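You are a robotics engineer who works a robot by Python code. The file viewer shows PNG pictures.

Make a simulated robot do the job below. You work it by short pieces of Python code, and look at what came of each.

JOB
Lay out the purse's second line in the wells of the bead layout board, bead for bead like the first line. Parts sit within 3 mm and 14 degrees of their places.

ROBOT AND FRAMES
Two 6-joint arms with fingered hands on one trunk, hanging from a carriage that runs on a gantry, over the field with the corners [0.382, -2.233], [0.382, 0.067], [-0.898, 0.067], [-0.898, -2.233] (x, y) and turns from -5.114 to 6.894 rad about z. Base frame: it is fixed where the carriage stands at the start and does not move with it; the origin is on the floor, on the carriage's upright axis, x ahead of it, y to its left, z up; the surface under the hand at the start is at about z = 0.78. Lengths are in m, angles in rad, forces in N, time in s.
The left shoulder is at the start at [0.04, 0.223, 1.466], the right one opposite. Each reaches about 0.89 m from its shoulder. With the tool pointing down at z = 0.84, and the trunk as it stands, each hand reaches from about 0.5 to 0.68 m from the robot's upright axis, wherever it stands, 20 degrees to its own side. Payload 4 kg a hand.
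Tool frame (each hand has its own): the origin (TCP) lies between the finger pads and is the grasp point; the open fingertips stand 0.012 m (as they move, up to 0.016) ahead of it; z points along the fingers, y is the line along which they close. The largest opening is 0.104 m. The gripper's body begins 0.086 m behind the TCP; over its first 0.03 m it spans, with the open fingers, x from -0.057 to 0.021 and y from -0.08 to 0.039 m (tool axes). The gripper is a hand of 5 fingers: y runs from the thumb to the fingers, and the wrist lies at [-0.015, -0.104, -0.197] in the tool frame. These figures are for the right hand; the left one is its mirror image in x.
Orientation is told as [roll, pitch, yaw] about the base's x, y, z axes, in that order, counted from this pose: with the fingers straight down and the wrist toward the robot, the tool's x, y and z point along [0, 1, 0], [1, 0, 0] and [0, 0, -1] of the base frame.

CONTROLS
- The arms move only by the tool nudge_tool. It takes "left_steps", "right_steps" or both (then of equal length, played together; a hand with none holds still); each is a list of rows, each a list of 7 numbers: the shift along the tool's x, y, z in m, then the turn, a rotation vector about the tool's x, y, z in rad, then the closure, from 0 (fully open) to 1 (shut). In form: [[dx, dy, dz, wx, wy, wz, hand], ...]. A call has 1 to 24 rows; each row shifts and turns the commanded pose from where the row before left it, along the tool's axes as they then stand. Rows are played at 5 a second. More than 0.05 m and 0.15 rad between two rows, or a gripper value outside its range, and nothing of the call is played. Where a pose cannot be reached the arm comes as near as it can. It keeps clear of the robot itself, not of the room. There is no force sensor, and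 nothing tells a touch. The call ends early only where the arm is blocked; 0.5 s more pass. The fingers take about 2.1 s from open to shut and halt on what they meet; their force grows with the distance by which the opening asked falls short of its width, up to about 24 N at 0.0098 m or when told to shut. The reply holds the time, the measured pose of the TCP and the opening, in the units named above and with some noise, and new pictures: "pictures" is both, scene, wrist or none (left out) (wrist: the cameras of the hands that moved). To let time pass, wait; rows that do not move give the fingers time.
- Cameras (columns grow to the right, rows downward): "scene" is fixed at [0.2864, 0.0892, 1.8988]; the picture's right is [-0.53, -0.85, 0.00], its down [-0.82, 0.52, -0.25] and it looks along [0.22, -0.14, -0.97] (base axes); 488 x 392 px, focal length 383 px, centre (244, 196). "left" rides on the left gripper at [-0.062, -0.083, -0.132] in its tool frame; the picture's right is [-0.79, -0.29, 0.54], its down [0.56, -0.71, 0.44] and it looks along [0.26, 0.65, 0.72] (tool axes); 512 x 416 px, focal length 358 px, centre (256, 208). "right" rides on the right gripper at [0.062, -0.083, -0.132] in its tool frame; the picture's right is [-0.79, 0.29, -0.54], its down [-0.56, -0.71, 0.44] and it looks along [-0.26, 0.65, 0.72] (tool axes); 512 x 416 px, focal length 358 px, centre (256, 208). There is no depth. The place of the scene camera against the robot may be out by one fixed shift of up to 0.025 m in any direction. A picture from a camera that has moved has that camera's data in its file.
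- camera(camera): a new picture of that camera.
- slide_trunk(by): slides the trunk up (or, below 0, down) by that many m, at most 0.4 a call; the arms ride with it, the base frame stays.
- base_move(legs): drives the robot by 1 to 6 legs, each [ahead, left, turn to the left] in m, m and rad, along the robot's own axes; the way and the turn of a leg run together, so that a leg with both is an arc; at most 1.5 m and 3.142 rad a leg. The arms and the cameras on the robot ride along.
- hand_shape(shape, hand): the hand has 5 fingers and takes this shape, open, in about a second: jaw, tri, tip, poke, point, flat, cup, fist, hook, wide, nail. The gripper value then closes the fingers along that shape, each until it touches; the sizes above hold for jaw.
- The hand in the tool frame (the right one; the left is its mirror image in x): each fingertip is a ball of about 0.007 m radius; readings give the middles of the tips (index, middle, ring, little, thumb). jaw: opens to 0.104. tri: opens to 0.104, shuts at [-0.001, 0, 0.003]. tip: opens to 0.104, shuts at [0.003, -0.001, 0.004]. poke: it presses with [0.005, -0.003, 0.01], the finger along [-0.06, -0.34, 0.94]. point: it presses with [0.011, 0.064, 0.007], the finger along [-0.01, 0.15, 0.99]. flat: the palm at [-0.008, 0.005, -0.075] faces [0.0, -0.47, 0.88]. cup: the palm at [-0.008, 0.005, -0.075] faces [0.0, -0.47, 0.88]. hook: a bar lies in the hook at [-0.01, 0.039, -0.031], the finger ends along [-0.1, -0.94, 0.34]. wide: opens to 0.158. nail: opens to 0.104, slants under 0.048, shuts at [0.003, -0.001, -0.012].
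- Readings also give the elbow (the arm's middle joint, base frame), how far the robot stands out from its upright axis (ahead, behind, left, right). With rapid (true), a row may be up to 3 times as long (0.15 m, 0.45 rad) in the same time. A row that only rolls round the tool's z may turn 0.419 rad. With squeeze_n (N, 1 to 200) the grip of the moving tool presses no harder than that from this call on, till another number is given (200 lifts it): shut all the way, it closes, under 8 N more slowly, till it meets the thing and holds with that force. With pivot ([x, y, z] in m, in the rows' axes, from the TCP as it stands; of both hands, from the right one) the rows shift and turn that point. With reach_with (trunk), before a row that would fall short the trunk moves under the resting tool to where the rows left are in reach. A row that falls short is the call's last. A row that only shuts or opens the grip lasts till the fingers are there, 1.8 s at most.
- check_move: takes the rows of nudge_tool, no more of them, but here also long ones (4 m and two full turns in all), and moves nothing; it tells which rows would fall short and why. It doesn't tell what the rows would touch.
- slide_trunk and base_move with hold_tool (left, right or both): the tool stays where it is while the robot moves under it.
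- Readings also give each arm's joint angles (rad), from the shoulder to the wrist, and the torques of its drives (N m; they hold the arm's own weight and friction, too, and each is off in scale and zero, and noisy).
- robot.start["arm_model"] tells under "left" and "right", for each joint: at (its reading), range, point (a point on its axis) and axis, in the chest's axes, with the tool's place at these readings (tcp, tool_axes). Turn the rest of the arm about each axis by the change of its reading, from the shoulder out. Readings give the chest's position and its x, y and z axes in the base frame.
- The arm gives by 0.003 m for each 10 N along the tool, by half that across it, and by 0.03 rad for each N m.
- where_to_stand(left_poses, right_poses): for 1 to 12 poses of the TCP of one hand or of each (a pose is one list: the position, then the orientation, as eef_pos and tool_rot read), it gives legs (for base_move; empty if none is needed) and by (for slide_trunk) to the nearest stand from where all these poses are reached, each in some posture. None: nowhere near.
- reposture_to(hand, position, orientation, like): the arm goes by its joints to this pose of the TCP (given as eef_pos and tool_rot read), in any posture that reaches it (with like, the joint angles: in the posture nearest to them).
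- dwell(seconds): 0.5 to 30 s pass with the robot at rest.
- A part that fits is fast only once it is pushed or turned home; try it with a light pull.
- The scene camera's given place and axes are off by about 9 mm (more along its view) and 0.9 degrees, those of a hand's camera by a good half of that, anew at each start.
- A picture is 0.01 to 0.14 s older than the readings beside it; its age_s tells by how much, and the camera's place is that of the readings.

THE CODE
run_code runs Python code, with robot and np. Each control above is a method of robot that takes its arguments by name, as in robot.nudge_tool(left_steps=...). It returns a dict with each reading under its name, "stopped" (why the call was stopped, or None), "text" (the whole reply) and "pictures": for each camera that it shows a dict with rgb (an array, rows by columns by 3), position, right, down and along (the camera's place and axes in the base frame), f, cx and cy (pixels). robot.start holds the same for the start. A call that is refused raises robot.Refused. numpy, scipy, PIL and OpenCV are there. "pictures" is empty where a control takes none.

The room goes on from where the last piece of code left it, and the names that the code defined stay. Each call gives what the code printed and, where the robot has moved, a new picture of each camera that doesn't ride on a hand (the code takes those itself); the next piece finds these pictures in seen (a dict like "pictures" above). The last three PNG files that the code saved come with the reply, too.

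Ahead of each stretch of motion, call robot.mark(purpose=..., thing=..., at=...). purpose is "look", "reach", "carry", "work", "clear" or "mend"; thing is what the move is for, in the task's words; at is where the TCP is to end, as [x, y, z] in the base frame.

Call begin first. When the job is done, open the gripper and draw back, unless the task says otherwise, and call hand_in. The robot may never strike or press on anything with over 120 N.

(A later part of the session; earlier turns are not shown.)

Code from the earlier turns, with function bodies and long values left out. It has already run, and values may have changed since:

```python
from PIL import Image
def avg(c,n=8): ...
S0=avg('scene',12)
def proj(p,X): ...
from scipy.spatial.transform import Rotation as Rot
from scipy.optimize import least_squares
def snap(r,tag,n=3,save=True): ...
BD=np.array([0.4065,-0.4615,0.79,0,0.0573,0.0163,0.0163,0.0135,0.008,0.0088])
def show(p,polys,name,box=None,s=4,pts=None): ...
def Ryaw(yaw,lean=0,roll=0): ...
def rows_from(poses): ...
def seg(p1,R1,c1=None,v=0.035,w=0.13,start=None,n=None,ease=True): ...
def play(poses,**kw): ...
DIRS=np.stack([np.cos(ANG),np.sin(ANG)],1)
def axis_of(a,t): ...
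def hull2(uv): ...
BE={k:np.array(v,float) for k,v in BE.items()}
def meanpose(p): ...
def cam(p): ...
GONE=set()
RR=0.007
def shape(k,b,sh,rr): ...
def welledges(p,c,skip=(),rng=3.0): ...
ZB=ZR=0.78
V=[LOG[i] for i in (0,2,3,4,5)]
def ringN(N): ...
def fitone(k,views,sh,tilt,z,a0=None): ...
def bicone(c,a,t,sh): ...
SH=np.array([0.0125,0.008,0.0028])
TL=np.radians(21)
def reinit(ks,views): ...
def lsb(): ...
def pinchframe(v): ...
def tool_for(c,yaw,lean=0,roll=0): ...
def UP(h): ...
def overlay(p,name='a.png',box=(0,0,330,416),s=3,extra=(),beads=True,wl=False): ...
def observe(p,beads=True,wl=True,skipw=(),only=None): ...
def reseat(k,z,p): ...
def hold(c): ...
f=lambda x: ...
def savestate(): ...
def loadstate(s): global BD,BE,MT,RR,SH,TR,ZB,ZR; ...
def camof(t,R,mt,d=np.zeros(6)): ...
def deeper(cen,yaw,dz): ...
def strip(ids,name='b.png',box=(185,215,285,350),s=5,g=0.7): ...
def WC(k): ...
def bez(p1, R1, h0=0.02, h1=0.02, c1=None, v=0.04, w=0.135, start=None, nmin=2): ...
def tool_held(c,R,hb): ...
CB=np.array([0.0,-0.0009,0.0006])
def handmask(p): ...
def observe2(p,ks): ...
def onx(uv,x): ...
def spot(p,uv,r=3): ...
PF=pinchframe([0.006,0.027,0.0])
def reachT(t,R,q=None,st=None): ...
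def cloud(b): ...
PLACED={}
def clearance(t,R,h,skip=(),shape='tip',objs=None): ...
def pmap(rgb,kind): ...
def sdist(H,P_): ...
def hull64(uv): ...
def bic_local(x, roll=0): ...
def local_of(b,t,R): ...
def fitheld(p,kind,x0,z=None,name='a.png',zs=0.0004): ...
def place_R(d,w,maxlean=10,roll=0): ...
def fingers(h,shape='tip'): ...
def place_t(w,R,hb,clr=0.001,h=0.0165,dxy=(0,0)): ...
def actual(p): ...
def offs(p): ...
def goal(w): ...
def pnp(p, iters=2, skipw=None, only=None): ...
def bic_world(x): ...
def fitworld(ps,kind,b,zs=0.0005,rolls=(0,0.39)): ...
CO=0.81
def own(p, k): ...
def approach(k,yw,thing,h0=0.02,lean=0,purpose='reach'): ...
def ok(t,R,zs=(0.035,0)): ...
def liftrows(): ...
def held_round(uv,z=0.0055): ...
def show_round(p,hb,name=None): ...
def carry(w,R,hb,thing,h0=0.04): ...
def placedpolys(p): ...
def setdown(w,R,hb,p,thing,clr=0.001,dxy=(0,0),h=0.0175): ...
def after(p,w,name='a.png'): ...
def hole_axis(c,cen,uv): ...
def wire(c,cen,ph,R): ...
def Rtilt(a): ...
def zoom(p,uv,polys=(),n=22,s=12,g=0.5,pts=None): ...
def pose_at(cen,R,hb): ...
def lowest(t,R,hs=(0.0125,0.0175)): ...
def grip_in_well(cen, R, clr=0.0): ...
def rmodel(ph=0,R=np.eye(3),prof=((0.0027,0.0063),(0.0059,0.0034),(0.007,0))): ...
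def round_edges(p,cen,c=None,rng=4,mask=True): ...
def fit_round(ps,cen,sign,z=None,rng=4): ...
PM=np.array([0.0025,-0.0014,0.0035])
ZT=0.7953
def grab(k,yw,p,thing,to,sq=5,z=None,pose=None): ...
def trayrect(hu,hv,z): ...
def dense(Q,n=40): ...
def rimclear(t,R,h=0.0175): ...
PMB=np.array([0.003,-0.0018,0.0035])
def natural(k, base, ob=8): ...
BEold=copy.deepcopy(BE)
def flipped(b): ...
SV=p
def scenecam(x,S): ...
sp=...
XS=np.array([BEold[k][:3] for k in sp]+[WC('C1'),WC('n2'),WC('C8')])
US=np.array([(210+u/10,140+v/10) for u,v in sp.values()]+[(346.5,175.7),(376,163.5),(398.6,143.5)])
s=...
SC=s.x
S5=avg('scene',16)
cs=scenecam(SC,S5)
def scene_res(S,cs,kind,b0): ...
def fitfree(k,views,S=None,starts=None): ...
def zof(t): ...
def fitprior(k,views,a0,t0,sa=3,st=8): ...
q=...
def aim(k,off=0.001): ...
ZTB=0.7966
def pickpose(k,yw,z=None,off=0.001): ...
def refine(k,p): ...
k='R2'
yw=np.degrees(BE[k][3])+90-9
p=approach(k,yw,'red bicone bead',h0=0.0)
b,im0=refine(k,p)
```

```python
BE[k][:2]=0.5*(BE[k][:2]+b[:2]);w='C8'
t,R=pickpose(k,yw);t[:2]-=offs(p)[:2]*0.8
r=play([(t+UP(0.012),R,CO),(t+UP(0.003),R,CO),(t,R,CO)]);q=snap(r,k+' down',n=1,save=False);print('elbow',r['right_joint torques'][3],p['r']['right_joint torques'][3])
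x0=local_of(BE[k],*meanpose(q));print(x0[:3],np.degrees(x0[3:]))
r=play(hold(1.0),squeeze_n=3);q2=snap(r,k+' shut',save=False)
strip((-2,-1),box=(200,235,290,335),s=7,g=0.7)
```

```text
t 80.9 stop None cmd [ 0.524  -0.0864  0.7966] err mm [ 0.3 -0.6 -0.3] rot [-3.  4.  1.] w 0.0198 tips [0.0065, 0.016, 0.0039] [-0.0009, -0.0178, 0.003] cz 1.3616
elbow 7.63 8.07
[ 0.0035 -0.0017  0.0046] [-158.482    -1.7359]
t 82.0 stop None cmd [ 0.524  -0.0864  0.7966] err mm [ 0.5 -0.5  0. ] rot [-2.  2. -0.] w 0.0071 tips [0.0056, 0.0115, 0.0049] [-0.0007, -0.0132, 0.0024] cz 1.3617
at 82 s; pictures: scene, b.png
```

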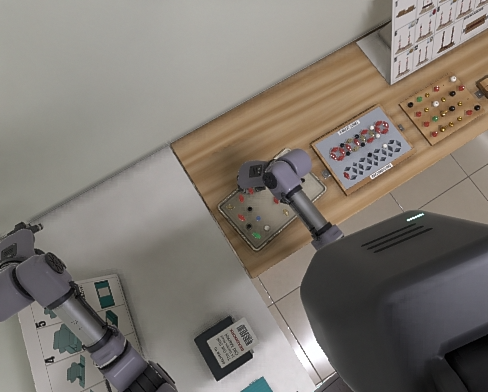

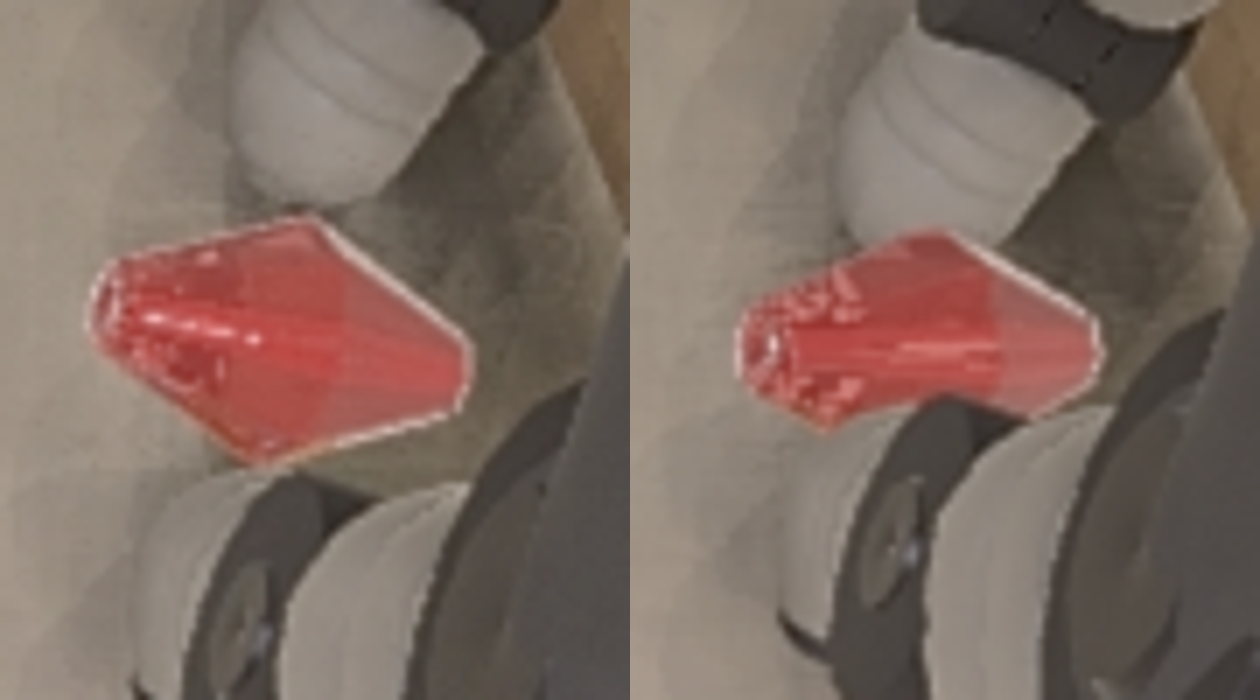

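```python
robot.mark(purpose='carry',thing='red bicone bead',at=[float(v) for v in WC(w)+UP(0.013)])
r=play(liftrows());p=snap(r,k+' lift',save=False);GONE.add(k)
x0[3]+=np.radians(10)
xh,dh,_,im=fitheld(p,'R',x0,z=0.005,name='b.png')
R,yw,lean=place_R(dh,w);t,drop=place_t(w,R,xh[:3]);print(yw,lean,drop,ok(t,R))
```

```text
t 83.1 stop None cmd [ 0.524  -0.0864  0.8146] err mm [-0.9 -1.6 -1.3] rot [-2.  2. -0.] w 0.0084 tips [0.0058, 0.0109, 0.0042] [-0.0007, -0.0132, 0.0024] cz 1.3616
held [ 2.  -1.6  5. ] [-150.9   -0.1   -7. ] cost 9.0
73.38611544314716 -0.05512092493030062 0.004349999999999536 ok
at 83 s; pictures: scene, b.png
```

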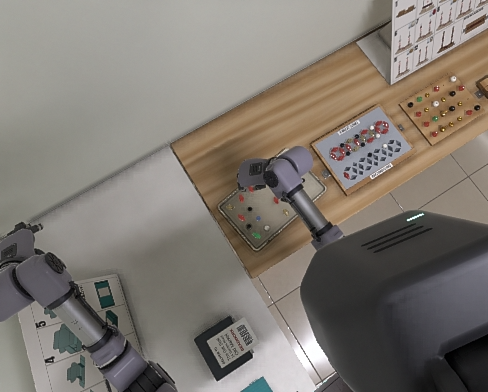

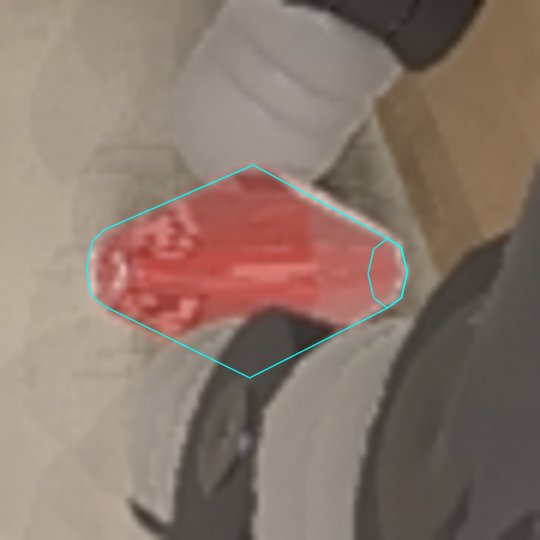

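```python
p=carry(w,R,xh[:3],'red bicone bead')
xh2,dh2,cost,im2=fitheld(p,'R',xh,z=0.005,name=None);Image.fromarray(np.hstack([im,im2])).save('b.png');overlay(p,wl=True,extra=placedpolys(p),box=(30,0,330,416),s=3);
```

```text
place [ 0.4088 -0.5573  0.8088] drop 4.3
t 88.0 stop None cmd [ 0.4088 -0.5573  0.8248] err mm [-1.4 -0.1  0.9] rot [-4.  6.  4.] w 0.0083 tips [0.0058, 0.0109, 0.0042] [0.0005, -0.0141, 0.0035] cz 1.3616
offs [-1.3  0.1 -0.9] 0 192
held [ 2.8 -2.1  5. ] [-148.6   -1.2  -30.1] cost 10.8
at 88 s; pictures: scene, b.png, a.png
```

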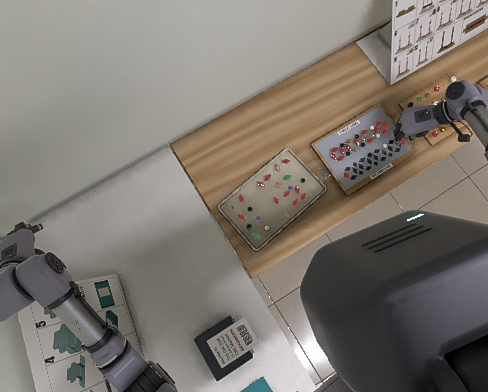

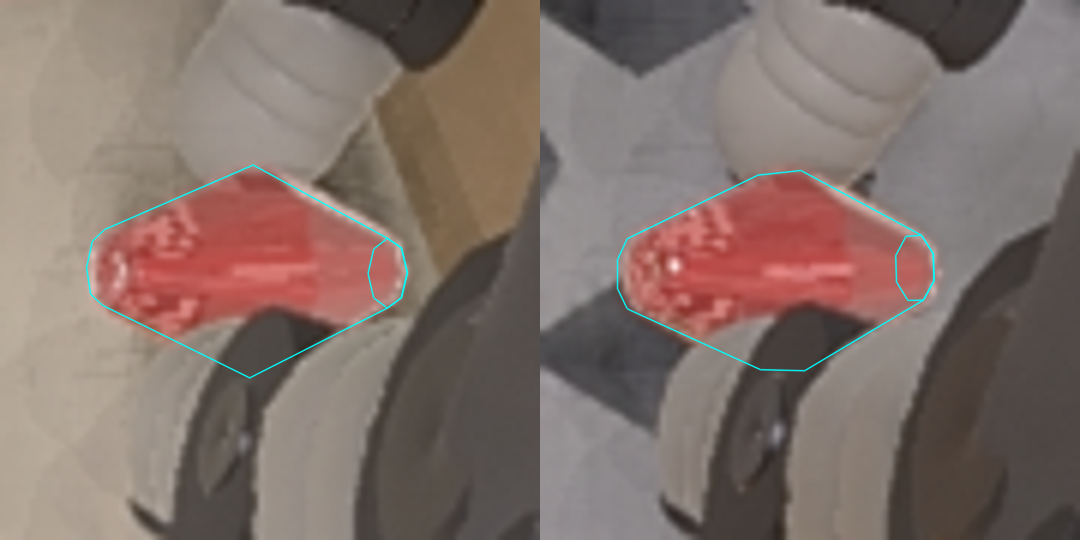

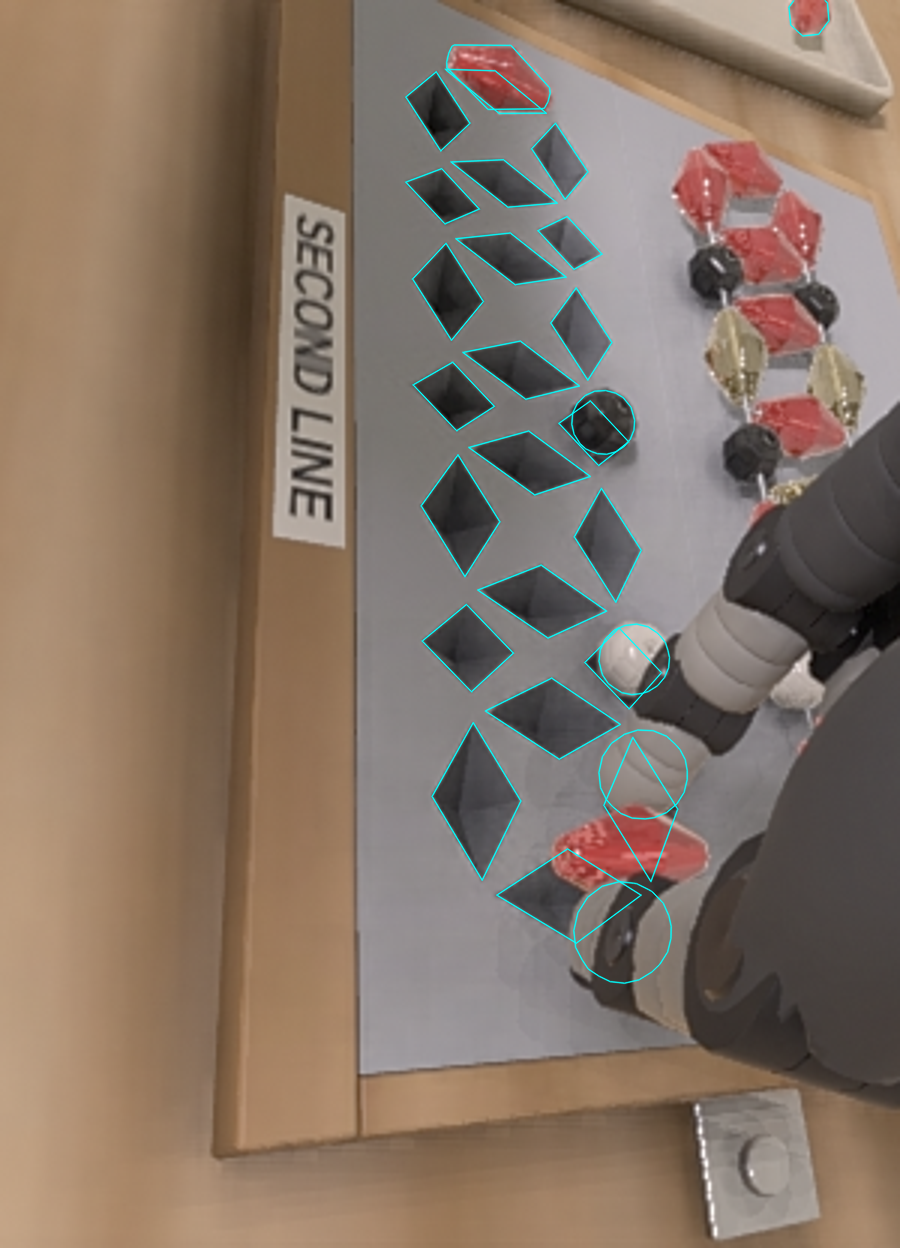

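```python
def measure(w,ps,kind):
    g=goal(w);x,cost=fitworld(ps,kind,g);d=axis_of(x[3],x[4]);ang=np.degrees(np.arccos(min(1,abs(d@axis_of(g[3],0)))))
    print(w,'off mm',((x[:3]-g[:3])*1000).round(1),'yaw',np.degrees(x[3]-g[3]).round(1),'tilt',np.degrees(x[4]).round(1),'angle',ang.round(1),'cost',round(cost,1));return x
def finish(w,kind,xh,dh,p,thing,roll=0,clr=0.0008,dxy=(0,0),name='a.png'):
    R,yw,lean=place_R(dh,w,roll=roll);print('yaw',round(yw,1),'lean',round(lean,1))
    p=setdown(w,R,xh[:3],p,thing,clr=clr,dxy=dxy);x=measure(w,[p],kind)
    if np.linalg.norm(x[:2]-goal(w)[:2])<0.003:PLACED[w]=np.r_[x[:2],goal(w)[2:]]
    after(p,w,name);return p
V.append(p)
p=finish(w,'R',xh2,dh2,p,'red bicone bead')
```

```text
yaw 71.1 lean -1.2
set [ 0.4107 -0.5575  0.8096] drop 4.3
t 89.1 stop None cmd [ 0.4107 -0.5575  0.8096] err mm [-2.1 -1.1  0.3] rot [-4.  0. -3.] w 0.0083 tips [0.0058, 0.0109, 0.0042] [0.0005, -0.0141, 0.0035] cz 1.3616
t 91.2 stop None cmd [ 0.4107 -0.5575  0.8396] err mm [-0.6 -0.5 -1.4] rot [-4.  0. -3.] w 0.018 tips [0.0071, 0.0174, 0.0053] [0.0007, -0.0192, 0.0029] cz 1.3616
C8 off mm [-0.7 -0.2  0. ] yaw -2.0 tilt 10.4 angle 10.6 cost 5.3
at 91 s; pictures: scene, a.png
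```

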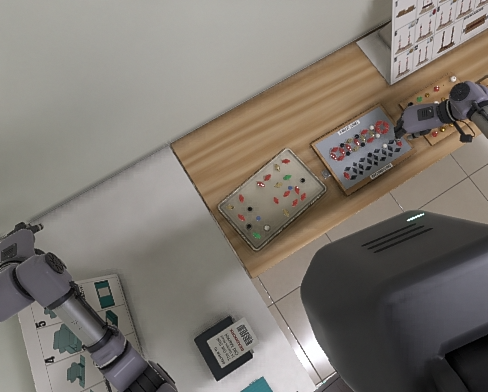

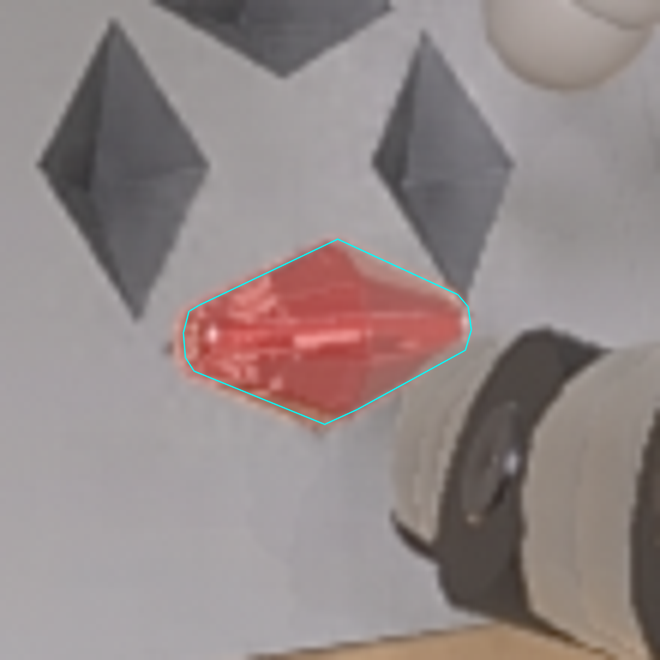

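```python
def bestyaw(k,side=90,obs=(12,15,18,9,21)):
    o=[]
    for ob in obs:
        y=np.degrees(BE[k][3])+side-ob;c_=min(clearance(*pickpose(k,y),0.0175,[k])[0],rimclear(*pickpose(k,y)));o.append((round(y,1),c_,ok(*pickpose(k,y))[:12]))
    print(k,o)
    good=[x for x in o if x[2]=='ok'];g2=[x for x in good if x[1]>=2]
    return (g2[0] if g2 else max(good,key=lambda x:x[1]))[0]
def go(k,yw,thing,h0=0.02):
    p=approach(k,yw,thing,h0=h0);b,im0=refine(k,p);ov=overlay(p,None,box=(60,130,330,400),s=2)
    Image.fromarray(np.hstack([im0,ov])).save('b.png');return p,b
k='R8';yw=bestyaw(k)
p,b=go(k,yw,'red bicone bead')
```

```text
R8 [(np.float64(69.4), np.float64(1.9), 'ok'), (np.float64(66.4), np.float64(2.8), 'ok'), (np.float64(63.4), np.float64(3.6), 'ok'), (np.float64(72.4), np.float64(1.2), 'ok'), (np.float64(60.4), np.float64(4.5), 'ok')]
t 94.9 stop None cmd [ 0.4583 -0.1358  0.8206] err mm [ 0.4 -0.8 -0.4] rot [-1.  6.  3.] w 0.018 tips [0.0071, 0.0174, 0.0053] [0.0007, -0.0192, 0.0029] cz 1.3616
offs [-0.5 -0.3  0.4] n 7 own None None clear (np.float64(2.8), 'R9')
refine [-0.5  0.3  0. ] 2.0 free [-0.1  0.1  0. ] [ -9.3 -17.5] 5.9
at 95 s; pictures: scene, b.png
```

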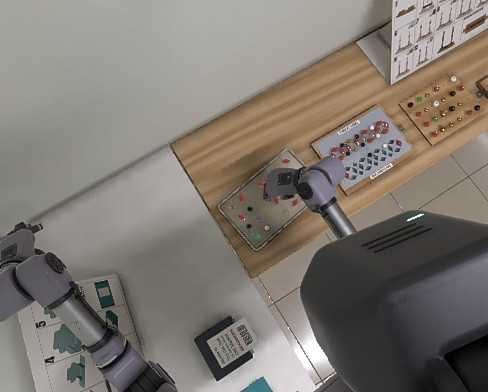

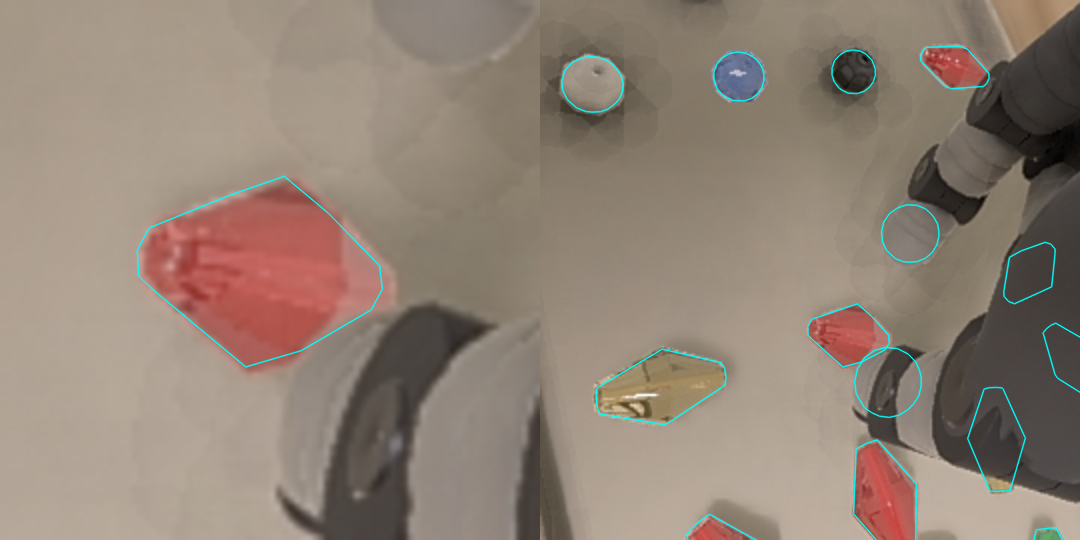

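```python
def grab(k,yw,p,thing,to,sq=3,z=None,pose=None):
    t,R=pose or pickpose(k,yw,z);t=t.copy();t[:2]-=offs(p)[:2]*0.8;t[2]-=np.clip(offs(p)[2],-0.0006,0.0006)*0.5
    r=play([(t+UP(0.012),R,CO),(t+UP(0.003),R,CO),(t,R,CO)]);q=snap(r,k+' down',n=1,save=False);print('elbow',r['right_joint torques'][3],p['r']['right_joint torques'][3])
    r=play(hold(1.0)+hold(1.0),squeeze_n=sq);q2=snap(r,k+' shut',n=1,save=False)
    sep=np.linalg.norm(np.subtract(r['right_fingertips'][0],r['right_fingertips'][4]))
    assert 0.021<sep<0.0305,('tips apart',sep)
    robot.mark(purpose='carry',thing=thing,at=[float(v) for v in WC(to)+UP(0.013)])
    r=play(liftrows());p=snap(r,k+' lift',save=False)
    sep=np.linalg.norm(np.subtract(r['right_fingertips'][0],r['right_fingertips'][4]));assert sep>0.02,('lost',sep)
    GONE.add(k);return q,p
def pick_bicone(k,yw,p,b,thing,w,wt=0.35):
    BE[k][:2]+=wt*(b[:2]-BE[k][:2])
    q,p=grab(k,yw,p,thing,w);x0=local_of(BE[k],*meanpose(q))
    if np.cos(x0[3])>0:x0[3]-=np.pi;x0[4]*=-1
    print('before',(x0[:3]*1000).round(1),np.degrees(x0[3:]).round(1));x0[3]+=np.radians(3)
    xh,dh,cost,im=fitheld(p,k[0],x0,z=0.005,name=None);return xh,dh,im
def to_well(w,kind,xh,dh,im,thing,roll=0):
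    R,yw,lean=place_R(dh,w,roll=roll);print('yaw',round(yw,1),'lean',round(lean,1))
    p=carry(w,R,xh[:3],thing);xh2,dh2,cost,im2=fitheld(p,kind,xh,z=0.005,name=None)
    Image.fromarray(np.hstack([im,im2,overlay(p,None,wl=True,extra=placedpolys(p),box=(60,130,330,400),s=2)])).save('b.png');return p,xh2,dh2
w='C7';th='red bicone bead'
xh,dh,im=pick_bicone(k,yw,p,b,th,w)
p,xh,dh=to_well(w,'R',xh,dh,im,th)
```

```text
t 95.9 stop None cmd [ 0.4586 -0.1354  0.7964] err mm [-1.  -0.7  0.4] rot [-1.  6.  3.] w 0.018 tips [0.0065, 0.0166, 0.0037] [0.0001, -0.019, 0.0042] cz 1.3617
elbow 7.02 7.6
t 96.8 stop None cmd [ 0.4586 -0.1354  0.7964] err mm [-0.7 -0.9  0.5] rot [-2.  4.  3.] w 0.0078 tips [0.0061, 0.0122, 0.0056] [-0.0013, -0.013, 0.0034] cz 1.3616
t 97.8 stop None cmd [ 0.4586 -0.1354  0.8144] err mm [-0.9 -1.9 -0.1] rot [-4.  5.  3.] w 0.0078 tips [0.0061, 0.0122, 0.0056] [-0.0013, -0.013, 0.0034] cz 1.3616
before [ 3.4 -2.3  4.8] [-152.5  -22.1]
held [ 3.3 -1.3  5. ] [-146.1  -18.6  -14.4] cost 7.0
yaw 69.5 lean -10.0
place [ 0.4089 -0.5261  0.8166] drop 11.6
t 101.8 stop None cmd [ 0.4089 -0.5261  0.8326] err mm [-1.5  0.3 -1. ] rot [-2. -0. -4.] w 0.0078 tips [0.0061, 0.0122, 0.0056] [-0.0003, -0.013, 0.0027] cz 1.3616
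offs [-0.7  0.7 -0.9] 1 203
held [ 3.9 -1.7  5. ] [-146.3  -18.3   21.2] cost 7.0
at 102 s; pictures: scene, b.png
```

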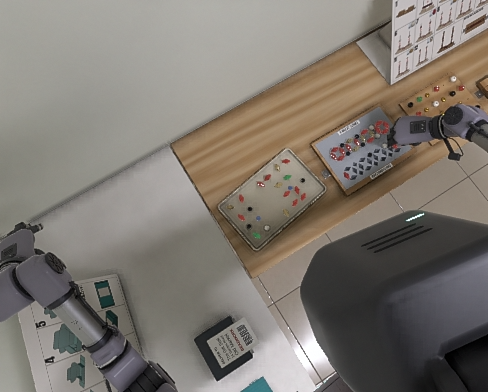

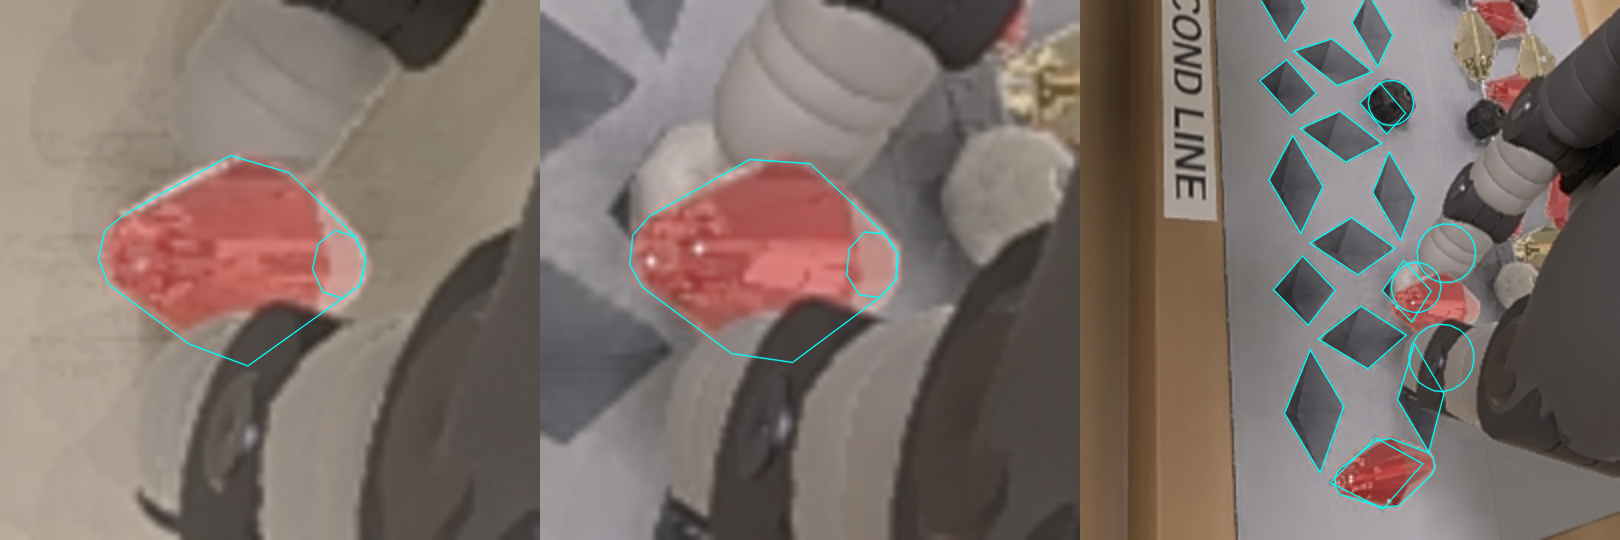

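```python
FS={h:fingers(h) for h in(0.0125,0.015,0.0175)}
def zneed(w,R,hb,clr=0.0008,dxy=(0,0),objs=None):
    objs=PLACED if objs is None else objs;c0=WC(w)+np.r_[dxy,0]
    pts=[cloud(b) for k,b in objs.items() if k!=w and np.linalg.norm(b[:2]-c0[:2])<0.05];pts=np.vstack(pts) if pts else np.zeros((1,3))
    F=np.vstack(list(FS.values()));C=(F[:,:3]-hb)@R.T+c0;rr=F[:,3]+clr
    z=(BD[2]+rr-C[:,2]).max()
    d2=((C[:,None,:2]-pts[None,:,:2])**2).sum(2);m=d2<rr[:,None]**2
    if m.any():z=max(z,(pts[None,:,2]+np.sqrt(np.maximum(rr[:,None]**2-d2,0))-C[:,None,2])[m].max())
    return max(z,0.0045)
def plan_place(w,hb,d,objs=None,clr=0.0008,verbose=True,leans=(-15,-10,-5,0,5,10),rolls=(-12,-8,-4,0,4,8,12)):
    ta=BD[3]+(0 if w[0]=='C' else np.pi/2);nom=90 if w[0]=='C' else 0;out=[]
    for lean in leans:
        for roll in rolls:
            a=Ryaw(nom,lean,roll)@PF.T@d;e=(np.degrees(ta-np.arctan2(a[1],a[0]))+90)%180-90;tilt=np.degrees(np.arcsin(a[2]))
            for dy in(-6,-3,0,3,6):
                R=Ryaw(nom+e+dy,lean,roll)@PF.T;drop=(zneed(w,R,hb,clr,objs=objs)-0.0039)*1000
                out.append((drop+0.045*dy**2+0.012*tilt**2+0.004*(lean**2+roll**2),round(drop,1),round(nom+e+dy,1),lean,roll,dy,round(tilt),R))
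    out.sort(key=lambda o:o[0])
    if verbose:print('drop,yaw,lean,roll,dyaw,tilt',[o[1:7] for o in out[:3]])
    return out[0][-1],out[0][1]
def place_t(w,R,hb,clr=0.0008,h=None,dxy=(0,0)):
    z=zneed(w,R,hb,clr,dxy);return WC(w)+np.r_[dxy,z]-R@hb-CB,z-0.0039
plan_place(w,xh[:3],dh)
d0=bic_local(np.r_[0.003,-0.0017,0.005,np.radians(-148),0])[1];h0=np.array([0.003,-0.0017,0.005])
for w_,have in (('C6',['C7','f3','n3']),('C6',['C7','f3']),('C6',['C7','f3','n3','C5','F3','N3']),('C3',['C2','f1','n1']),('C3',['C2']),('C3',['C2','n1']),('C2',['C3','f1']),('C2',['C3']),('C5',['f2']),('C5',['f2','C4']),('C4',['f2','C5']),('C4',['f2','n2','C5']),('C4',['f2']),('F4',['C7','C8','f3']),('N4',['C7','C8','f3','F4','n3']),('F4',['C7','C8','f3','N4']),('F1',[])):
    print(w_,have,end=' ');plan_place(w_,h0,d0,{k:goal(k) for k in have},leans=(-5,0,5))
hr=np.array([0.0025,-0.001,0.0063])
for w_,have in (('n3',['C6','C7','f3']),('n3',['C7','f3']),('f1',['C2','C3']),('n1',['C2','C3','f1']),('n1',['C3','f1']),('n3',['C6','C7','f3','N3','N4'])):
    o=sorted((round((zneed(w_,Ryaw(y,0,ro)@PF.T,hr,objs={k:goal(k) for k in have})-0.0039)*1000,1),y,ro) for y in range(-40,111,5) for ro in(-6,0,6));print(w_,have,o[:5])
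```

```text
drop,yaw,lean,roll,dyaw,tilt [(np.float64(7.2), np.float64(73.3), -10, -8, 6, -6), (np.float64(8.7), np.float64(66.3), -10, -12, 0, -5), (np.float64(8.5), np.float64(66.3), -15, -12, 0, 0)]
C6 ['C7', 'f3', 'n3'] drop,yaw,lean,roll,dyaw,tilt [(np.float64(8.6), np.float64(70.9), -5, 12, 0, 1), (np.float64(8.5), np.float64(70.9), 0, 12, 0, -4), (np.float64(8.8), np.float64(67.7), 0, 8, -3, -3)]
C6 ['C7', 'f3'] drop,yaw,lean,roll,dyaw,tilt [(np.float64(7.2), np.float64(64.7), -5, 8, -6, 2), (np.float64(8.6), np.float64(70.9), -5, 12, 0, 1), (np.float64(8.5), np.float64(70.9), 0, 12, 0, -4)]
C6 ['C7', 'f3', 'n3', 'C5', 'F3', 'N3'] drop,yaw,lean,roll,dyaw,tilt [(np.float64(12.6), np.float64(70.5), 0, -4, 0, 1), (np.float64(12.8), np.float64(70.5), 0, 0, 0, 0), (np.float64(12.6), np.float64(70.5), 5, -4, 0, -3)]
C3 ['C2', 'f1', 'n1'] drop,yaw,lean,roll,dyaw,tilt [(np.float64(8.2), np.float64(70.9), 5, -12, 0, -1), (np.float64(8.2), np.float64(70.9), 0, -12, 0, 4), (np.float64(8.2), np.float64(67.9), 0, -12, -3, 4)]
C3 ['C2'] drop,yaw,lean,roll,dyaw,tilt [(np.float64(8.2), np.float64(70.9), 5, -12, 0, -1), (np.float64(8.2), np.float64(70.9), 0, -12, 0, 4), (np.float64(8.2), np.float64(67.9), 0, -12, -3, 4)]
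C3 ['C2', 'n1'] drop,yaw,lean,roll,dyaw,tilt [(np.float64(8.2), np.float64(70.9), 5, -12, 0, -1), (np.float64(8.2), np.float64(70.9), 0, -12, 0, 4), (np.float64(8.2), np.float64(67.9), 0, -12, -3, 4)]
C2 ['C3', 'f1'] drop,yaw,lean,roll,dyaw,tilt [(np.float64(7.2), np.float64(64.7), -5, 8, -6, 2), (np.float64(8.6), np.float64(70.9), -5, 12, 0, 1), (np.float64(8.5), np.float64(70.9), 0, 12, 0, -4)]
C2 ['C3'] drop,yaw,lean,roll,dyaw,tilt [(np.float64(7.2), np.float64(64.7), -5, 8, -6, 2), (np.float64(8.6), np.float64(70.9), -5, 12, 0, 1), (np.float64(8.5), np.float64(70.9), 0, 12, 0, -4)]
C5 ['f2'] drop,yaw,lean,roll,dyaw,tilt [(np.float64(6.8), np.float64(73.7), 0, -8, 3, 3), (np.float64(6.9), np.float64(73.7), 5, -8, 3, -2), (np.float64(6.2), np.float64(76.5), 0, -4, 6, 1)]
C5 ['f2', 'C4'] drop,yaw,lean,roll,dyaw,tilt [(np.float64(8.2), np.float64(70.9), 5, -12, 0, -1), (np.float64(8.2), np.float64(70.9), 0, -12, 0, 4), (np.float64(8.2), np.float64(67.9), 0, -12, -3, 4)]
C4 ['f2', 'C5'] drop,yaw,lean,roll,dyaw,tilt [(np.float64(7.2), np.float64(64.7), -5, 8, -6, 2), (np.float64(8.6), np.float64(70.9), -5, 12, 0, 1), (np.float64(8.5), np.float64(70.9), 0, 12, 0, -4)]
C4 ['f2', 'n2', 'C5'] drop,yaw,lean,roll,dyaw,tilt [(np.float64(8.6), np.float64(70.9), -5, 12, 0, 1), (np.float64(8.5), np.float64(70.9), 0, 12, 0, -4), (np.float64(8.8), np.float64(67.7), 0, 8, -3, -3)]
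C4 ['f2'] drop,yaw,lean,roll,dyaw,tilt [(np.float64(4.1), np.float64(70.5), 0, 0, 0, 0), (np.float64(4.1), np.float64(67.5), 0, 0, -3, 0), (np.float64(4.1), np.float64(73.5), 0, 0, 3, 0)]
F4 ['C7', 'C8', 'f3'] drop,yaw,lean,roll,dyaw,tilt [(np.float64(8.5), np.float64(-16.3), 0, 8, 3, -3), (np.float64(8.6), np.float64(-19.1), -5, 12, 0, 1), (np.float64(8.6), np.float64(-19.1), 0, 12, 0, -4)]
N4 ['C7', 'C8', 'f3', 'F4', 'n3'] drop,yaw,lean,roll,dyaw,tilt [(np.float64(8.2), np.float64(-16.3), 5, -8, 3, -2), (np.float64(8.5), np.float64(-16.3), 0, -8, 3, 3), (np.float64(7.2), np.float64(-13.3), 5, -8, 6, -2)]
F4 ['C7', 'C8', 'f3', 'N4'] drop,yaw,lean,roll,dyaw,tilt [(np.float64(8.5), np.float64(-16.3), 0, 8, 3, -3), (np.float64(8.6), np.float64(-19.1), -5, 12, 0, 1), (np.float64(8.6), np.float64(-19.1), 0, 12, 0, -4)]
F1 [] drop,yaw,lean,roll,dyaw,tilt [(np.float64(4.1), np.float64(-19.5), 0, 0, 0, 0), (np.float64(4.1), np.float64(-22.5), 0, 0, -3, 0), (np.float64(4.1), np.float64(-16.5), 0, 0, 3, 0)]
n3 ['C6', 'C7', 'f3'] [(np.float64(5.6), 0, -6), (np.float64(6.3), 100, 6), (np.float64(6.7), 105, 6), (np.float64(7.2), 0, 0), (np.float64(7.3), 80, -6)]
n3 ['C7', 'f3'] [(np.float64(2.8), 10, 0), (np.float64(2.8), 15, 0), (np.float64(2.8), 20, 0), (np.float64(2.8), 25, 0), (np.float64(2.8), 30, 0)]
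f1 ['C2', 'C3'] [(np.float64(5.7), 5, 6), (np.float64(7.2), 100, -6), (np.float64(7.6), 10, 6), (np.float64(7.6), 105, -6), (np.float64(7.7), 0, 6)]
n1 ['C2', 'C3', 'f1'] [(np.float64(5.6), 0, -6), (np.float64(6.3), 100, 6), (np.float64(6.7), 105, 6), (np.float64(7.2), 0, 0), (np.float64(7.3), 80, -6)]
n1 ['C3', 'f1'] [(np.float64(2.8), 10, 0), (np.float64(2.8), 15, 0), (np.float64(2.8), 20, 0), (np.float64(2.8), 25, 0), (np.float64(2.8), 30, 0)]
n3 ['C6', 'C7', 'f3', 'N3', 'N4'] [(np.float64(5.6), 0, -6), (np.float64(7.2), 0, 0), (np.float64(7.8), 5, -6), (np.float64(7.9), -5, -6), (np.float64(9.0), 0, 6)]
at 102 s; pictures: none, as the robot has not moved
```

```python
def plan_place(w,hb,d,objs=None,clr=0.0008,verbose=True,leans=(-15,-10,-5,0,5,10),rolls=(-12,-8,-4,0,4,8,12)):
    ta=BD[3]+(0 if w[0]=='C' else np.pi/2);nom=90 if w[0]=='C' else 0;out=[]
    for lean in leans:
        for roll in rolls:
            a=Ryaw(nom,lean,roll)@PF.T@d;e=(np.degrees(ta-np.arctan2(a[1],a[0]))+90)%180-90;tilt=np.degrees(np.arcsin(a[2]))
            for dy in(-4,-2,0,2,4):
                R=Ryaw(nom+e+dy,lean,roll)@PF.T;drop=(zneed(w,R,hb,clr,objs=objs)-0.0039)*1000
                out.append((drop+0.06*dy**2+0.015*tilt**2+0.004*(lean**2+roll**2),round(drop,1),round(nom+e+dy,1),lean,roll,dy,round(tilt),R))
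    out.sort(key=lambda o:o[0])
    for o in out[:40]:
        t=place_t(w,o[-1],hb)[0]
        if reachT(t,o[-1])[0] and reachT(t,o[-1])[1]>0.02 and reachT(t+UP(0.03),o[-1])[0]:break
    if verbose:print('drop,yaw,lean,roll,dyaw,tilt',[float(v) for v in o[1:7]])
    return o[-1],o[1]
def setdown(w,R,hb,p,thing,clr=0.0008,dxy=(0,0),h=None):
    t,drop=place_t(w,R,hb,clr=clr,dxy=dxy);t=t-offs(p)*0.8;print('set',t,'drop',round(drop*1000,1))
    a=seg(t+UP(0.002),R,v=0.009,w=0.08);a=a+[(t,R,1.0)];txt=robot.check_move(right_steps=rows_from(a))['text'];assert 'every row' in txt,txt
    r=play(a);snap(r,w+' down',n=1,save=False)
    robot.mark(purpose='clear',thing=thing,at=[float(v) for v in t+UP(0.03)])
    r=play([(t,R,CO),(t,R,CO),(t+UP(0.006),R,CO),(t+UP(0.018),R,CO),(t+UP(0.03),R,CO)]);p=snap(r,w+' after',save=False)
    PLACED[w]=goal(w);pnp(p);return p
def finish(w,kind,xh,dh,p,thing,clr=0.0008,dxy=(0,0),name='a.png'):
    V.append(p);R,drop=plan_place(w,xh[:3],dh,clr=clr)
    p=setdown(w,R,xh[:3],p,thing,clr=clr,dxy=dxy);x=measure(w,[p],kind)
    if np.linalg.norm(x[:2]-goal(w)[:2])<0.003:PLACED[w]=np.r_[x[:2],goal(w)[2:]]
    after(p,w,name);return p
def to_well(w,kind,xh,dh,im,thing):
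    R,drop=plan_place(w,xh[:3],dh)
    p=carry(w,R,xh[:3],thing);xh2,dh2,cost,im2=fitheld(p,kind,xh,z=0.005,name=None)
    Image.fromarray(np.hstack([im,im2,overlay(p,None,wl=True,extra=placedpolys(p),box=(60,130,330,400),s=2)])).save('b.png');return p,xh2,dh2
p=finish(w,'R',xh,dh,p,th)
```

```text
drop,yaw,lean,roll,dyaw,tilt [8.5, 66.3, -15.0, -12.0, 0.0, 0.0]
set [ 0.4092 -0.5277  0.8146] drop 8.5
t 103.0 stop None cmd [ 0.4092 -0.5277  0.8146] err mm [0.4 1.2 0.5] rot [-2.  4.  3.] w 0.0078 tips [0.0061, 0.0122, 0.0056] [-0.0003, -0.013, 0.0027] cz 1.3616
t 105.5 stop None cmd [ 0.4092 -0.5277  0.8446] err mm [ 0.2 -0.7 -0.2] rot [-0.  5.  1.] w 0.0226 tips [0.0065, 0.0153, 0.0036] [-0.0009, -0.0174, 0.0033] cz 1.3616
C7 off mm [-0.8 -0.2  0. ] yaw -0.4 tilt 2.8 angle 2.8 cost 7.5
at 105 s; pictures: scene, a.png
```

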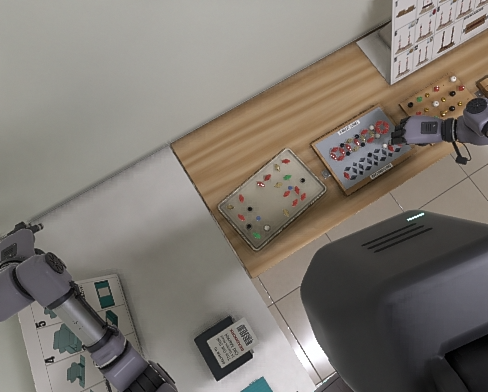

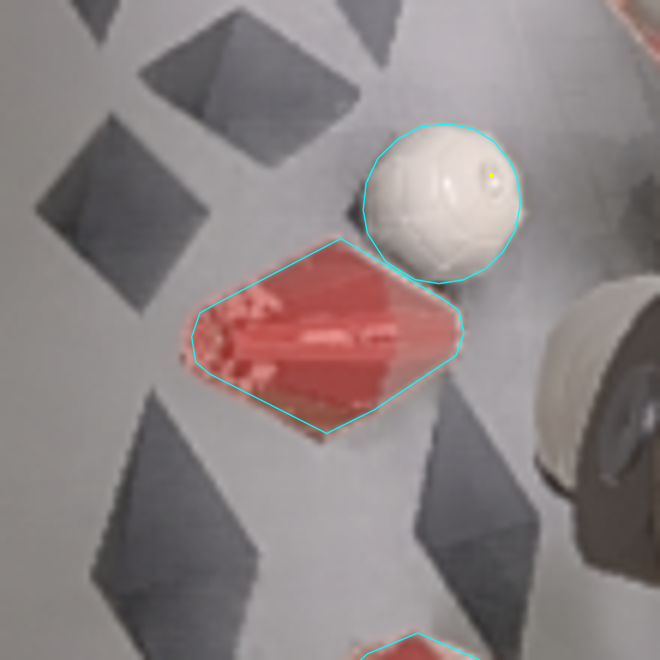

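```python
k='R5';yw=bestyaw(k,-90)
p,b=go(k,yw,'red bicone bead')
```

```text
R5 [(np.float64(-41.2), np.float64(7.2), 'ok'), (np.float64(-44.2), np.float64(6.4), 'ok'), (np.float64(-47.2), np.float64(5.5), 'ok'), (np.float64(-38.2), np.float64(7.6), 'ok'), (np.float64(-50.2), np.float64(4.6), 'ok')]
t 109.8 stop None cmd [ 0.5411 -0.2323  0.8206] err mm [ 1.7 -0.1 -0.6] rot [-2. -6. -1.] w 0.0226 tips [0.0065, 0.0153, 0.0036] [-0.0009, -0.0174, 0.0033] cz 1.3616
offs [-0.1 -1.1 -0.6] n 1 own None None clear (np.float64(7.4), 'G2')
refine [0.7 0.9 0. ] 1.5 free [0.4 0.8 0. ] [ 58.1 -10.6] 4.9
at 110 s; pictures: scene, b.png
```

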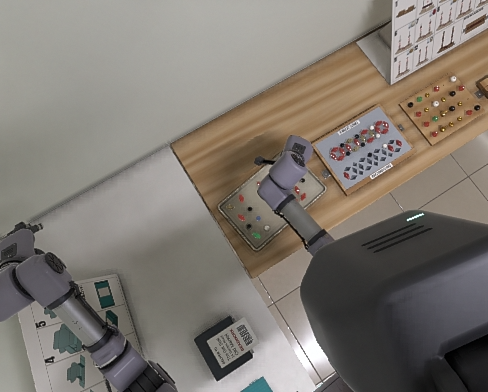

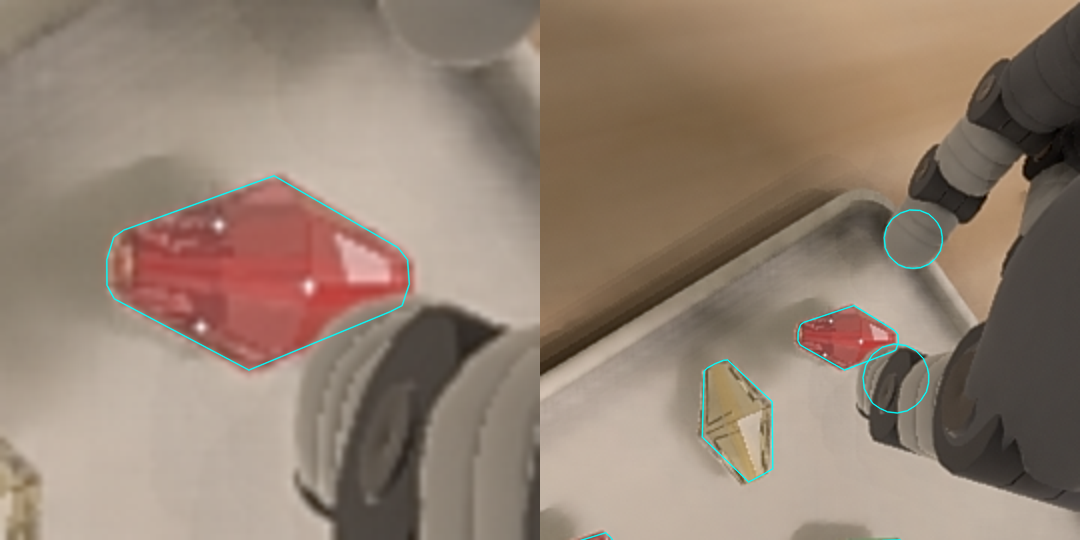

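```python
w='F4'
xh,dh,im=pick_bicone(k,yw,p,b,th,w,wt=0.9)
p,xh,dh=to_well(w,'R',xh,dh,im,th)
```

```text
t 110.9 stop None cmd [ 0.5417 -0.2305  0.7969] err mm [-0.1 -1.3  0.5] rot [ 4.  5. -1.] w 0.0226 tips [0.0065, 0.0153, 0.0036] [-0.0009, -0.0174, 0.0033] cz 1.3616
elbow 8.09 7.18
t 112.2 stop None cmd [ 0.5417 -0.2305  0.7969] err mm [-0.2 -1.4  0.6] rot [5. 4. 1.] w 0.0119 tips [0.0065, 0.0119, 0.0046] [-0.0006, -0.0127, 0.0035] cz 1.3616
t 113.2 stop None cmd [ 0.5417 -0.2305  0.8149] err mm [ 0.6 -1.  -0.3] rot [ 5.  4. -1.] w 0.0115 tips [0.0065, 0.0119, 0.0046] [-0.0006, -0.0127, 0.0035] cz 1.3616
before [ 2.8 -1.5  5.2] [-155.5    0.4]
held [ 1.5 -1.   5. ] [-153.5   -4.6  -25.6] cost 3.2
drop,yaw,lean,roll,dyaw,tilt [8.7, -11.2, -5.0, 8.0, 2.0, -2.0]
place [ 0.4234 -0.5433  0.8131] drop 8.7
t 116.6 stop None cmd [ 0.4234 -0.5433  0.8291] err mm [ 0.1 -0.2 -0.2] rot [-1. -0.  2.] w 0.0116 tips [0.0061, 0.0117, 0.0041] [-0.0012, -0.0126, 0.0028] cz 1.3616
offs [ 0.2 -0.8 -0.4] 0 82
held [ 1.1 -1.8  5. ] [-152.    -6.7   17.1] cost 3.8
at 117 s; pictures: scene, b.png
```

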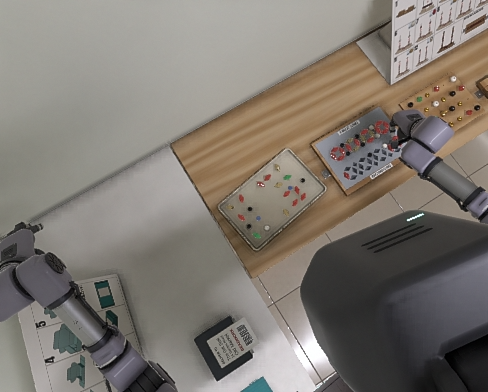

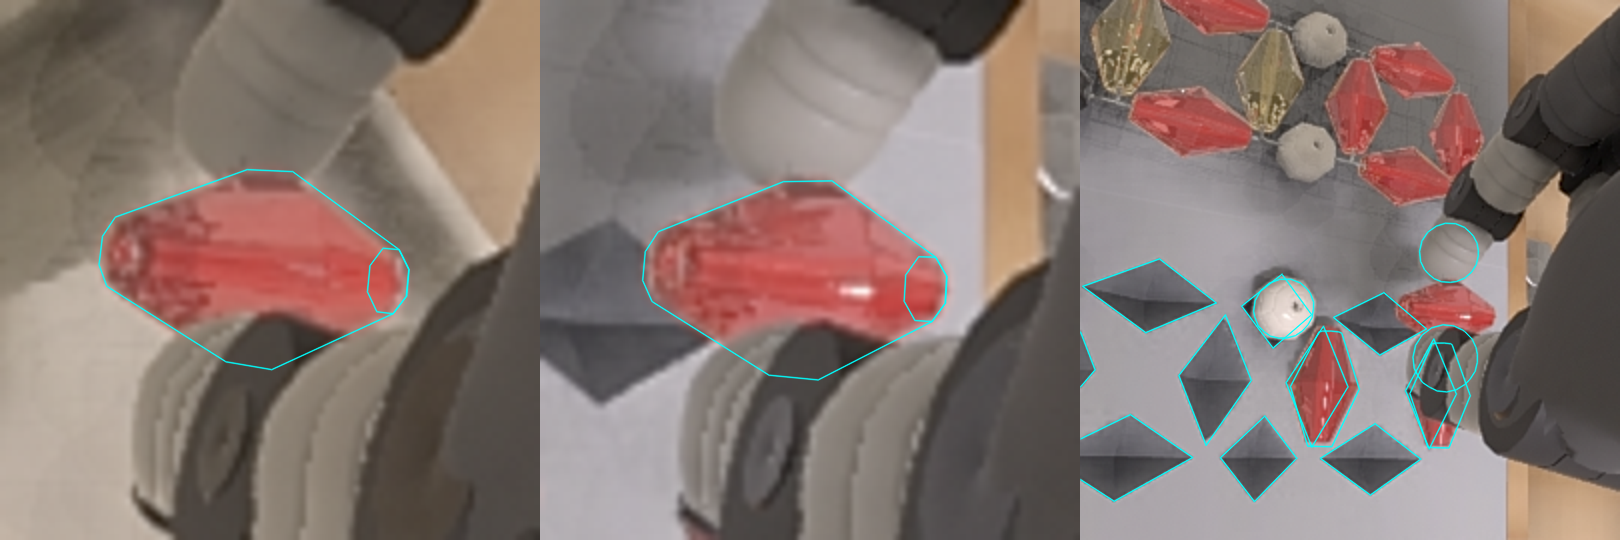

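```python
p=finish(w,'R',xh,dh,p,th)
k='R10';yw=bestyaw(k,90)
```

```text
drop,yaw,lean,roll,dyaw,tilt [8.9, -13.7, -5.0, 12.0, 0.0, -5.0]
set [ 0.4243 -0.5427  0.8133] drop 8.9
t 117.5 stop None cmd [ 0.4243 -0.5427  0.8133] err mm [-0.5 -0.1 -0.6] rot [-1. -2. -1.] w 0.0116 tips [0.0061, 0.0117, 0.0041] [-0.0012, -0.0126, 0.0028] cz 1.3616
t 119.8 stop None cmd [ 0.4243 -0.5427  0.8433] err mm [ 0.6 -1.1  0.4] rot [-1.  3. -0.] w 0.0189 tips [0.0077, 0.016, 0.0037] [-0.0001, -0.0181, 0.003] cz 1.3616
F4 off mm [-0.2  0.5 -0. ] yaw -4.0 tilt -22.9 angle 23.3 cost 15.7
R10 [(np.float64(16.4), np.float64(2.6), 'row 1: the a'), (np.float64(13.4), np.float64(2.4), 'row 1: the a'), (np.float64(10.4), np.float64(2.4), 'row 1: the a'), (np.float64(19.4), np.float64(3.0), 'ok'), (np.float64(7.4), np.float64(2.5), 'row 1: the a')]
at 120 s; pictures: scene, a.png
```

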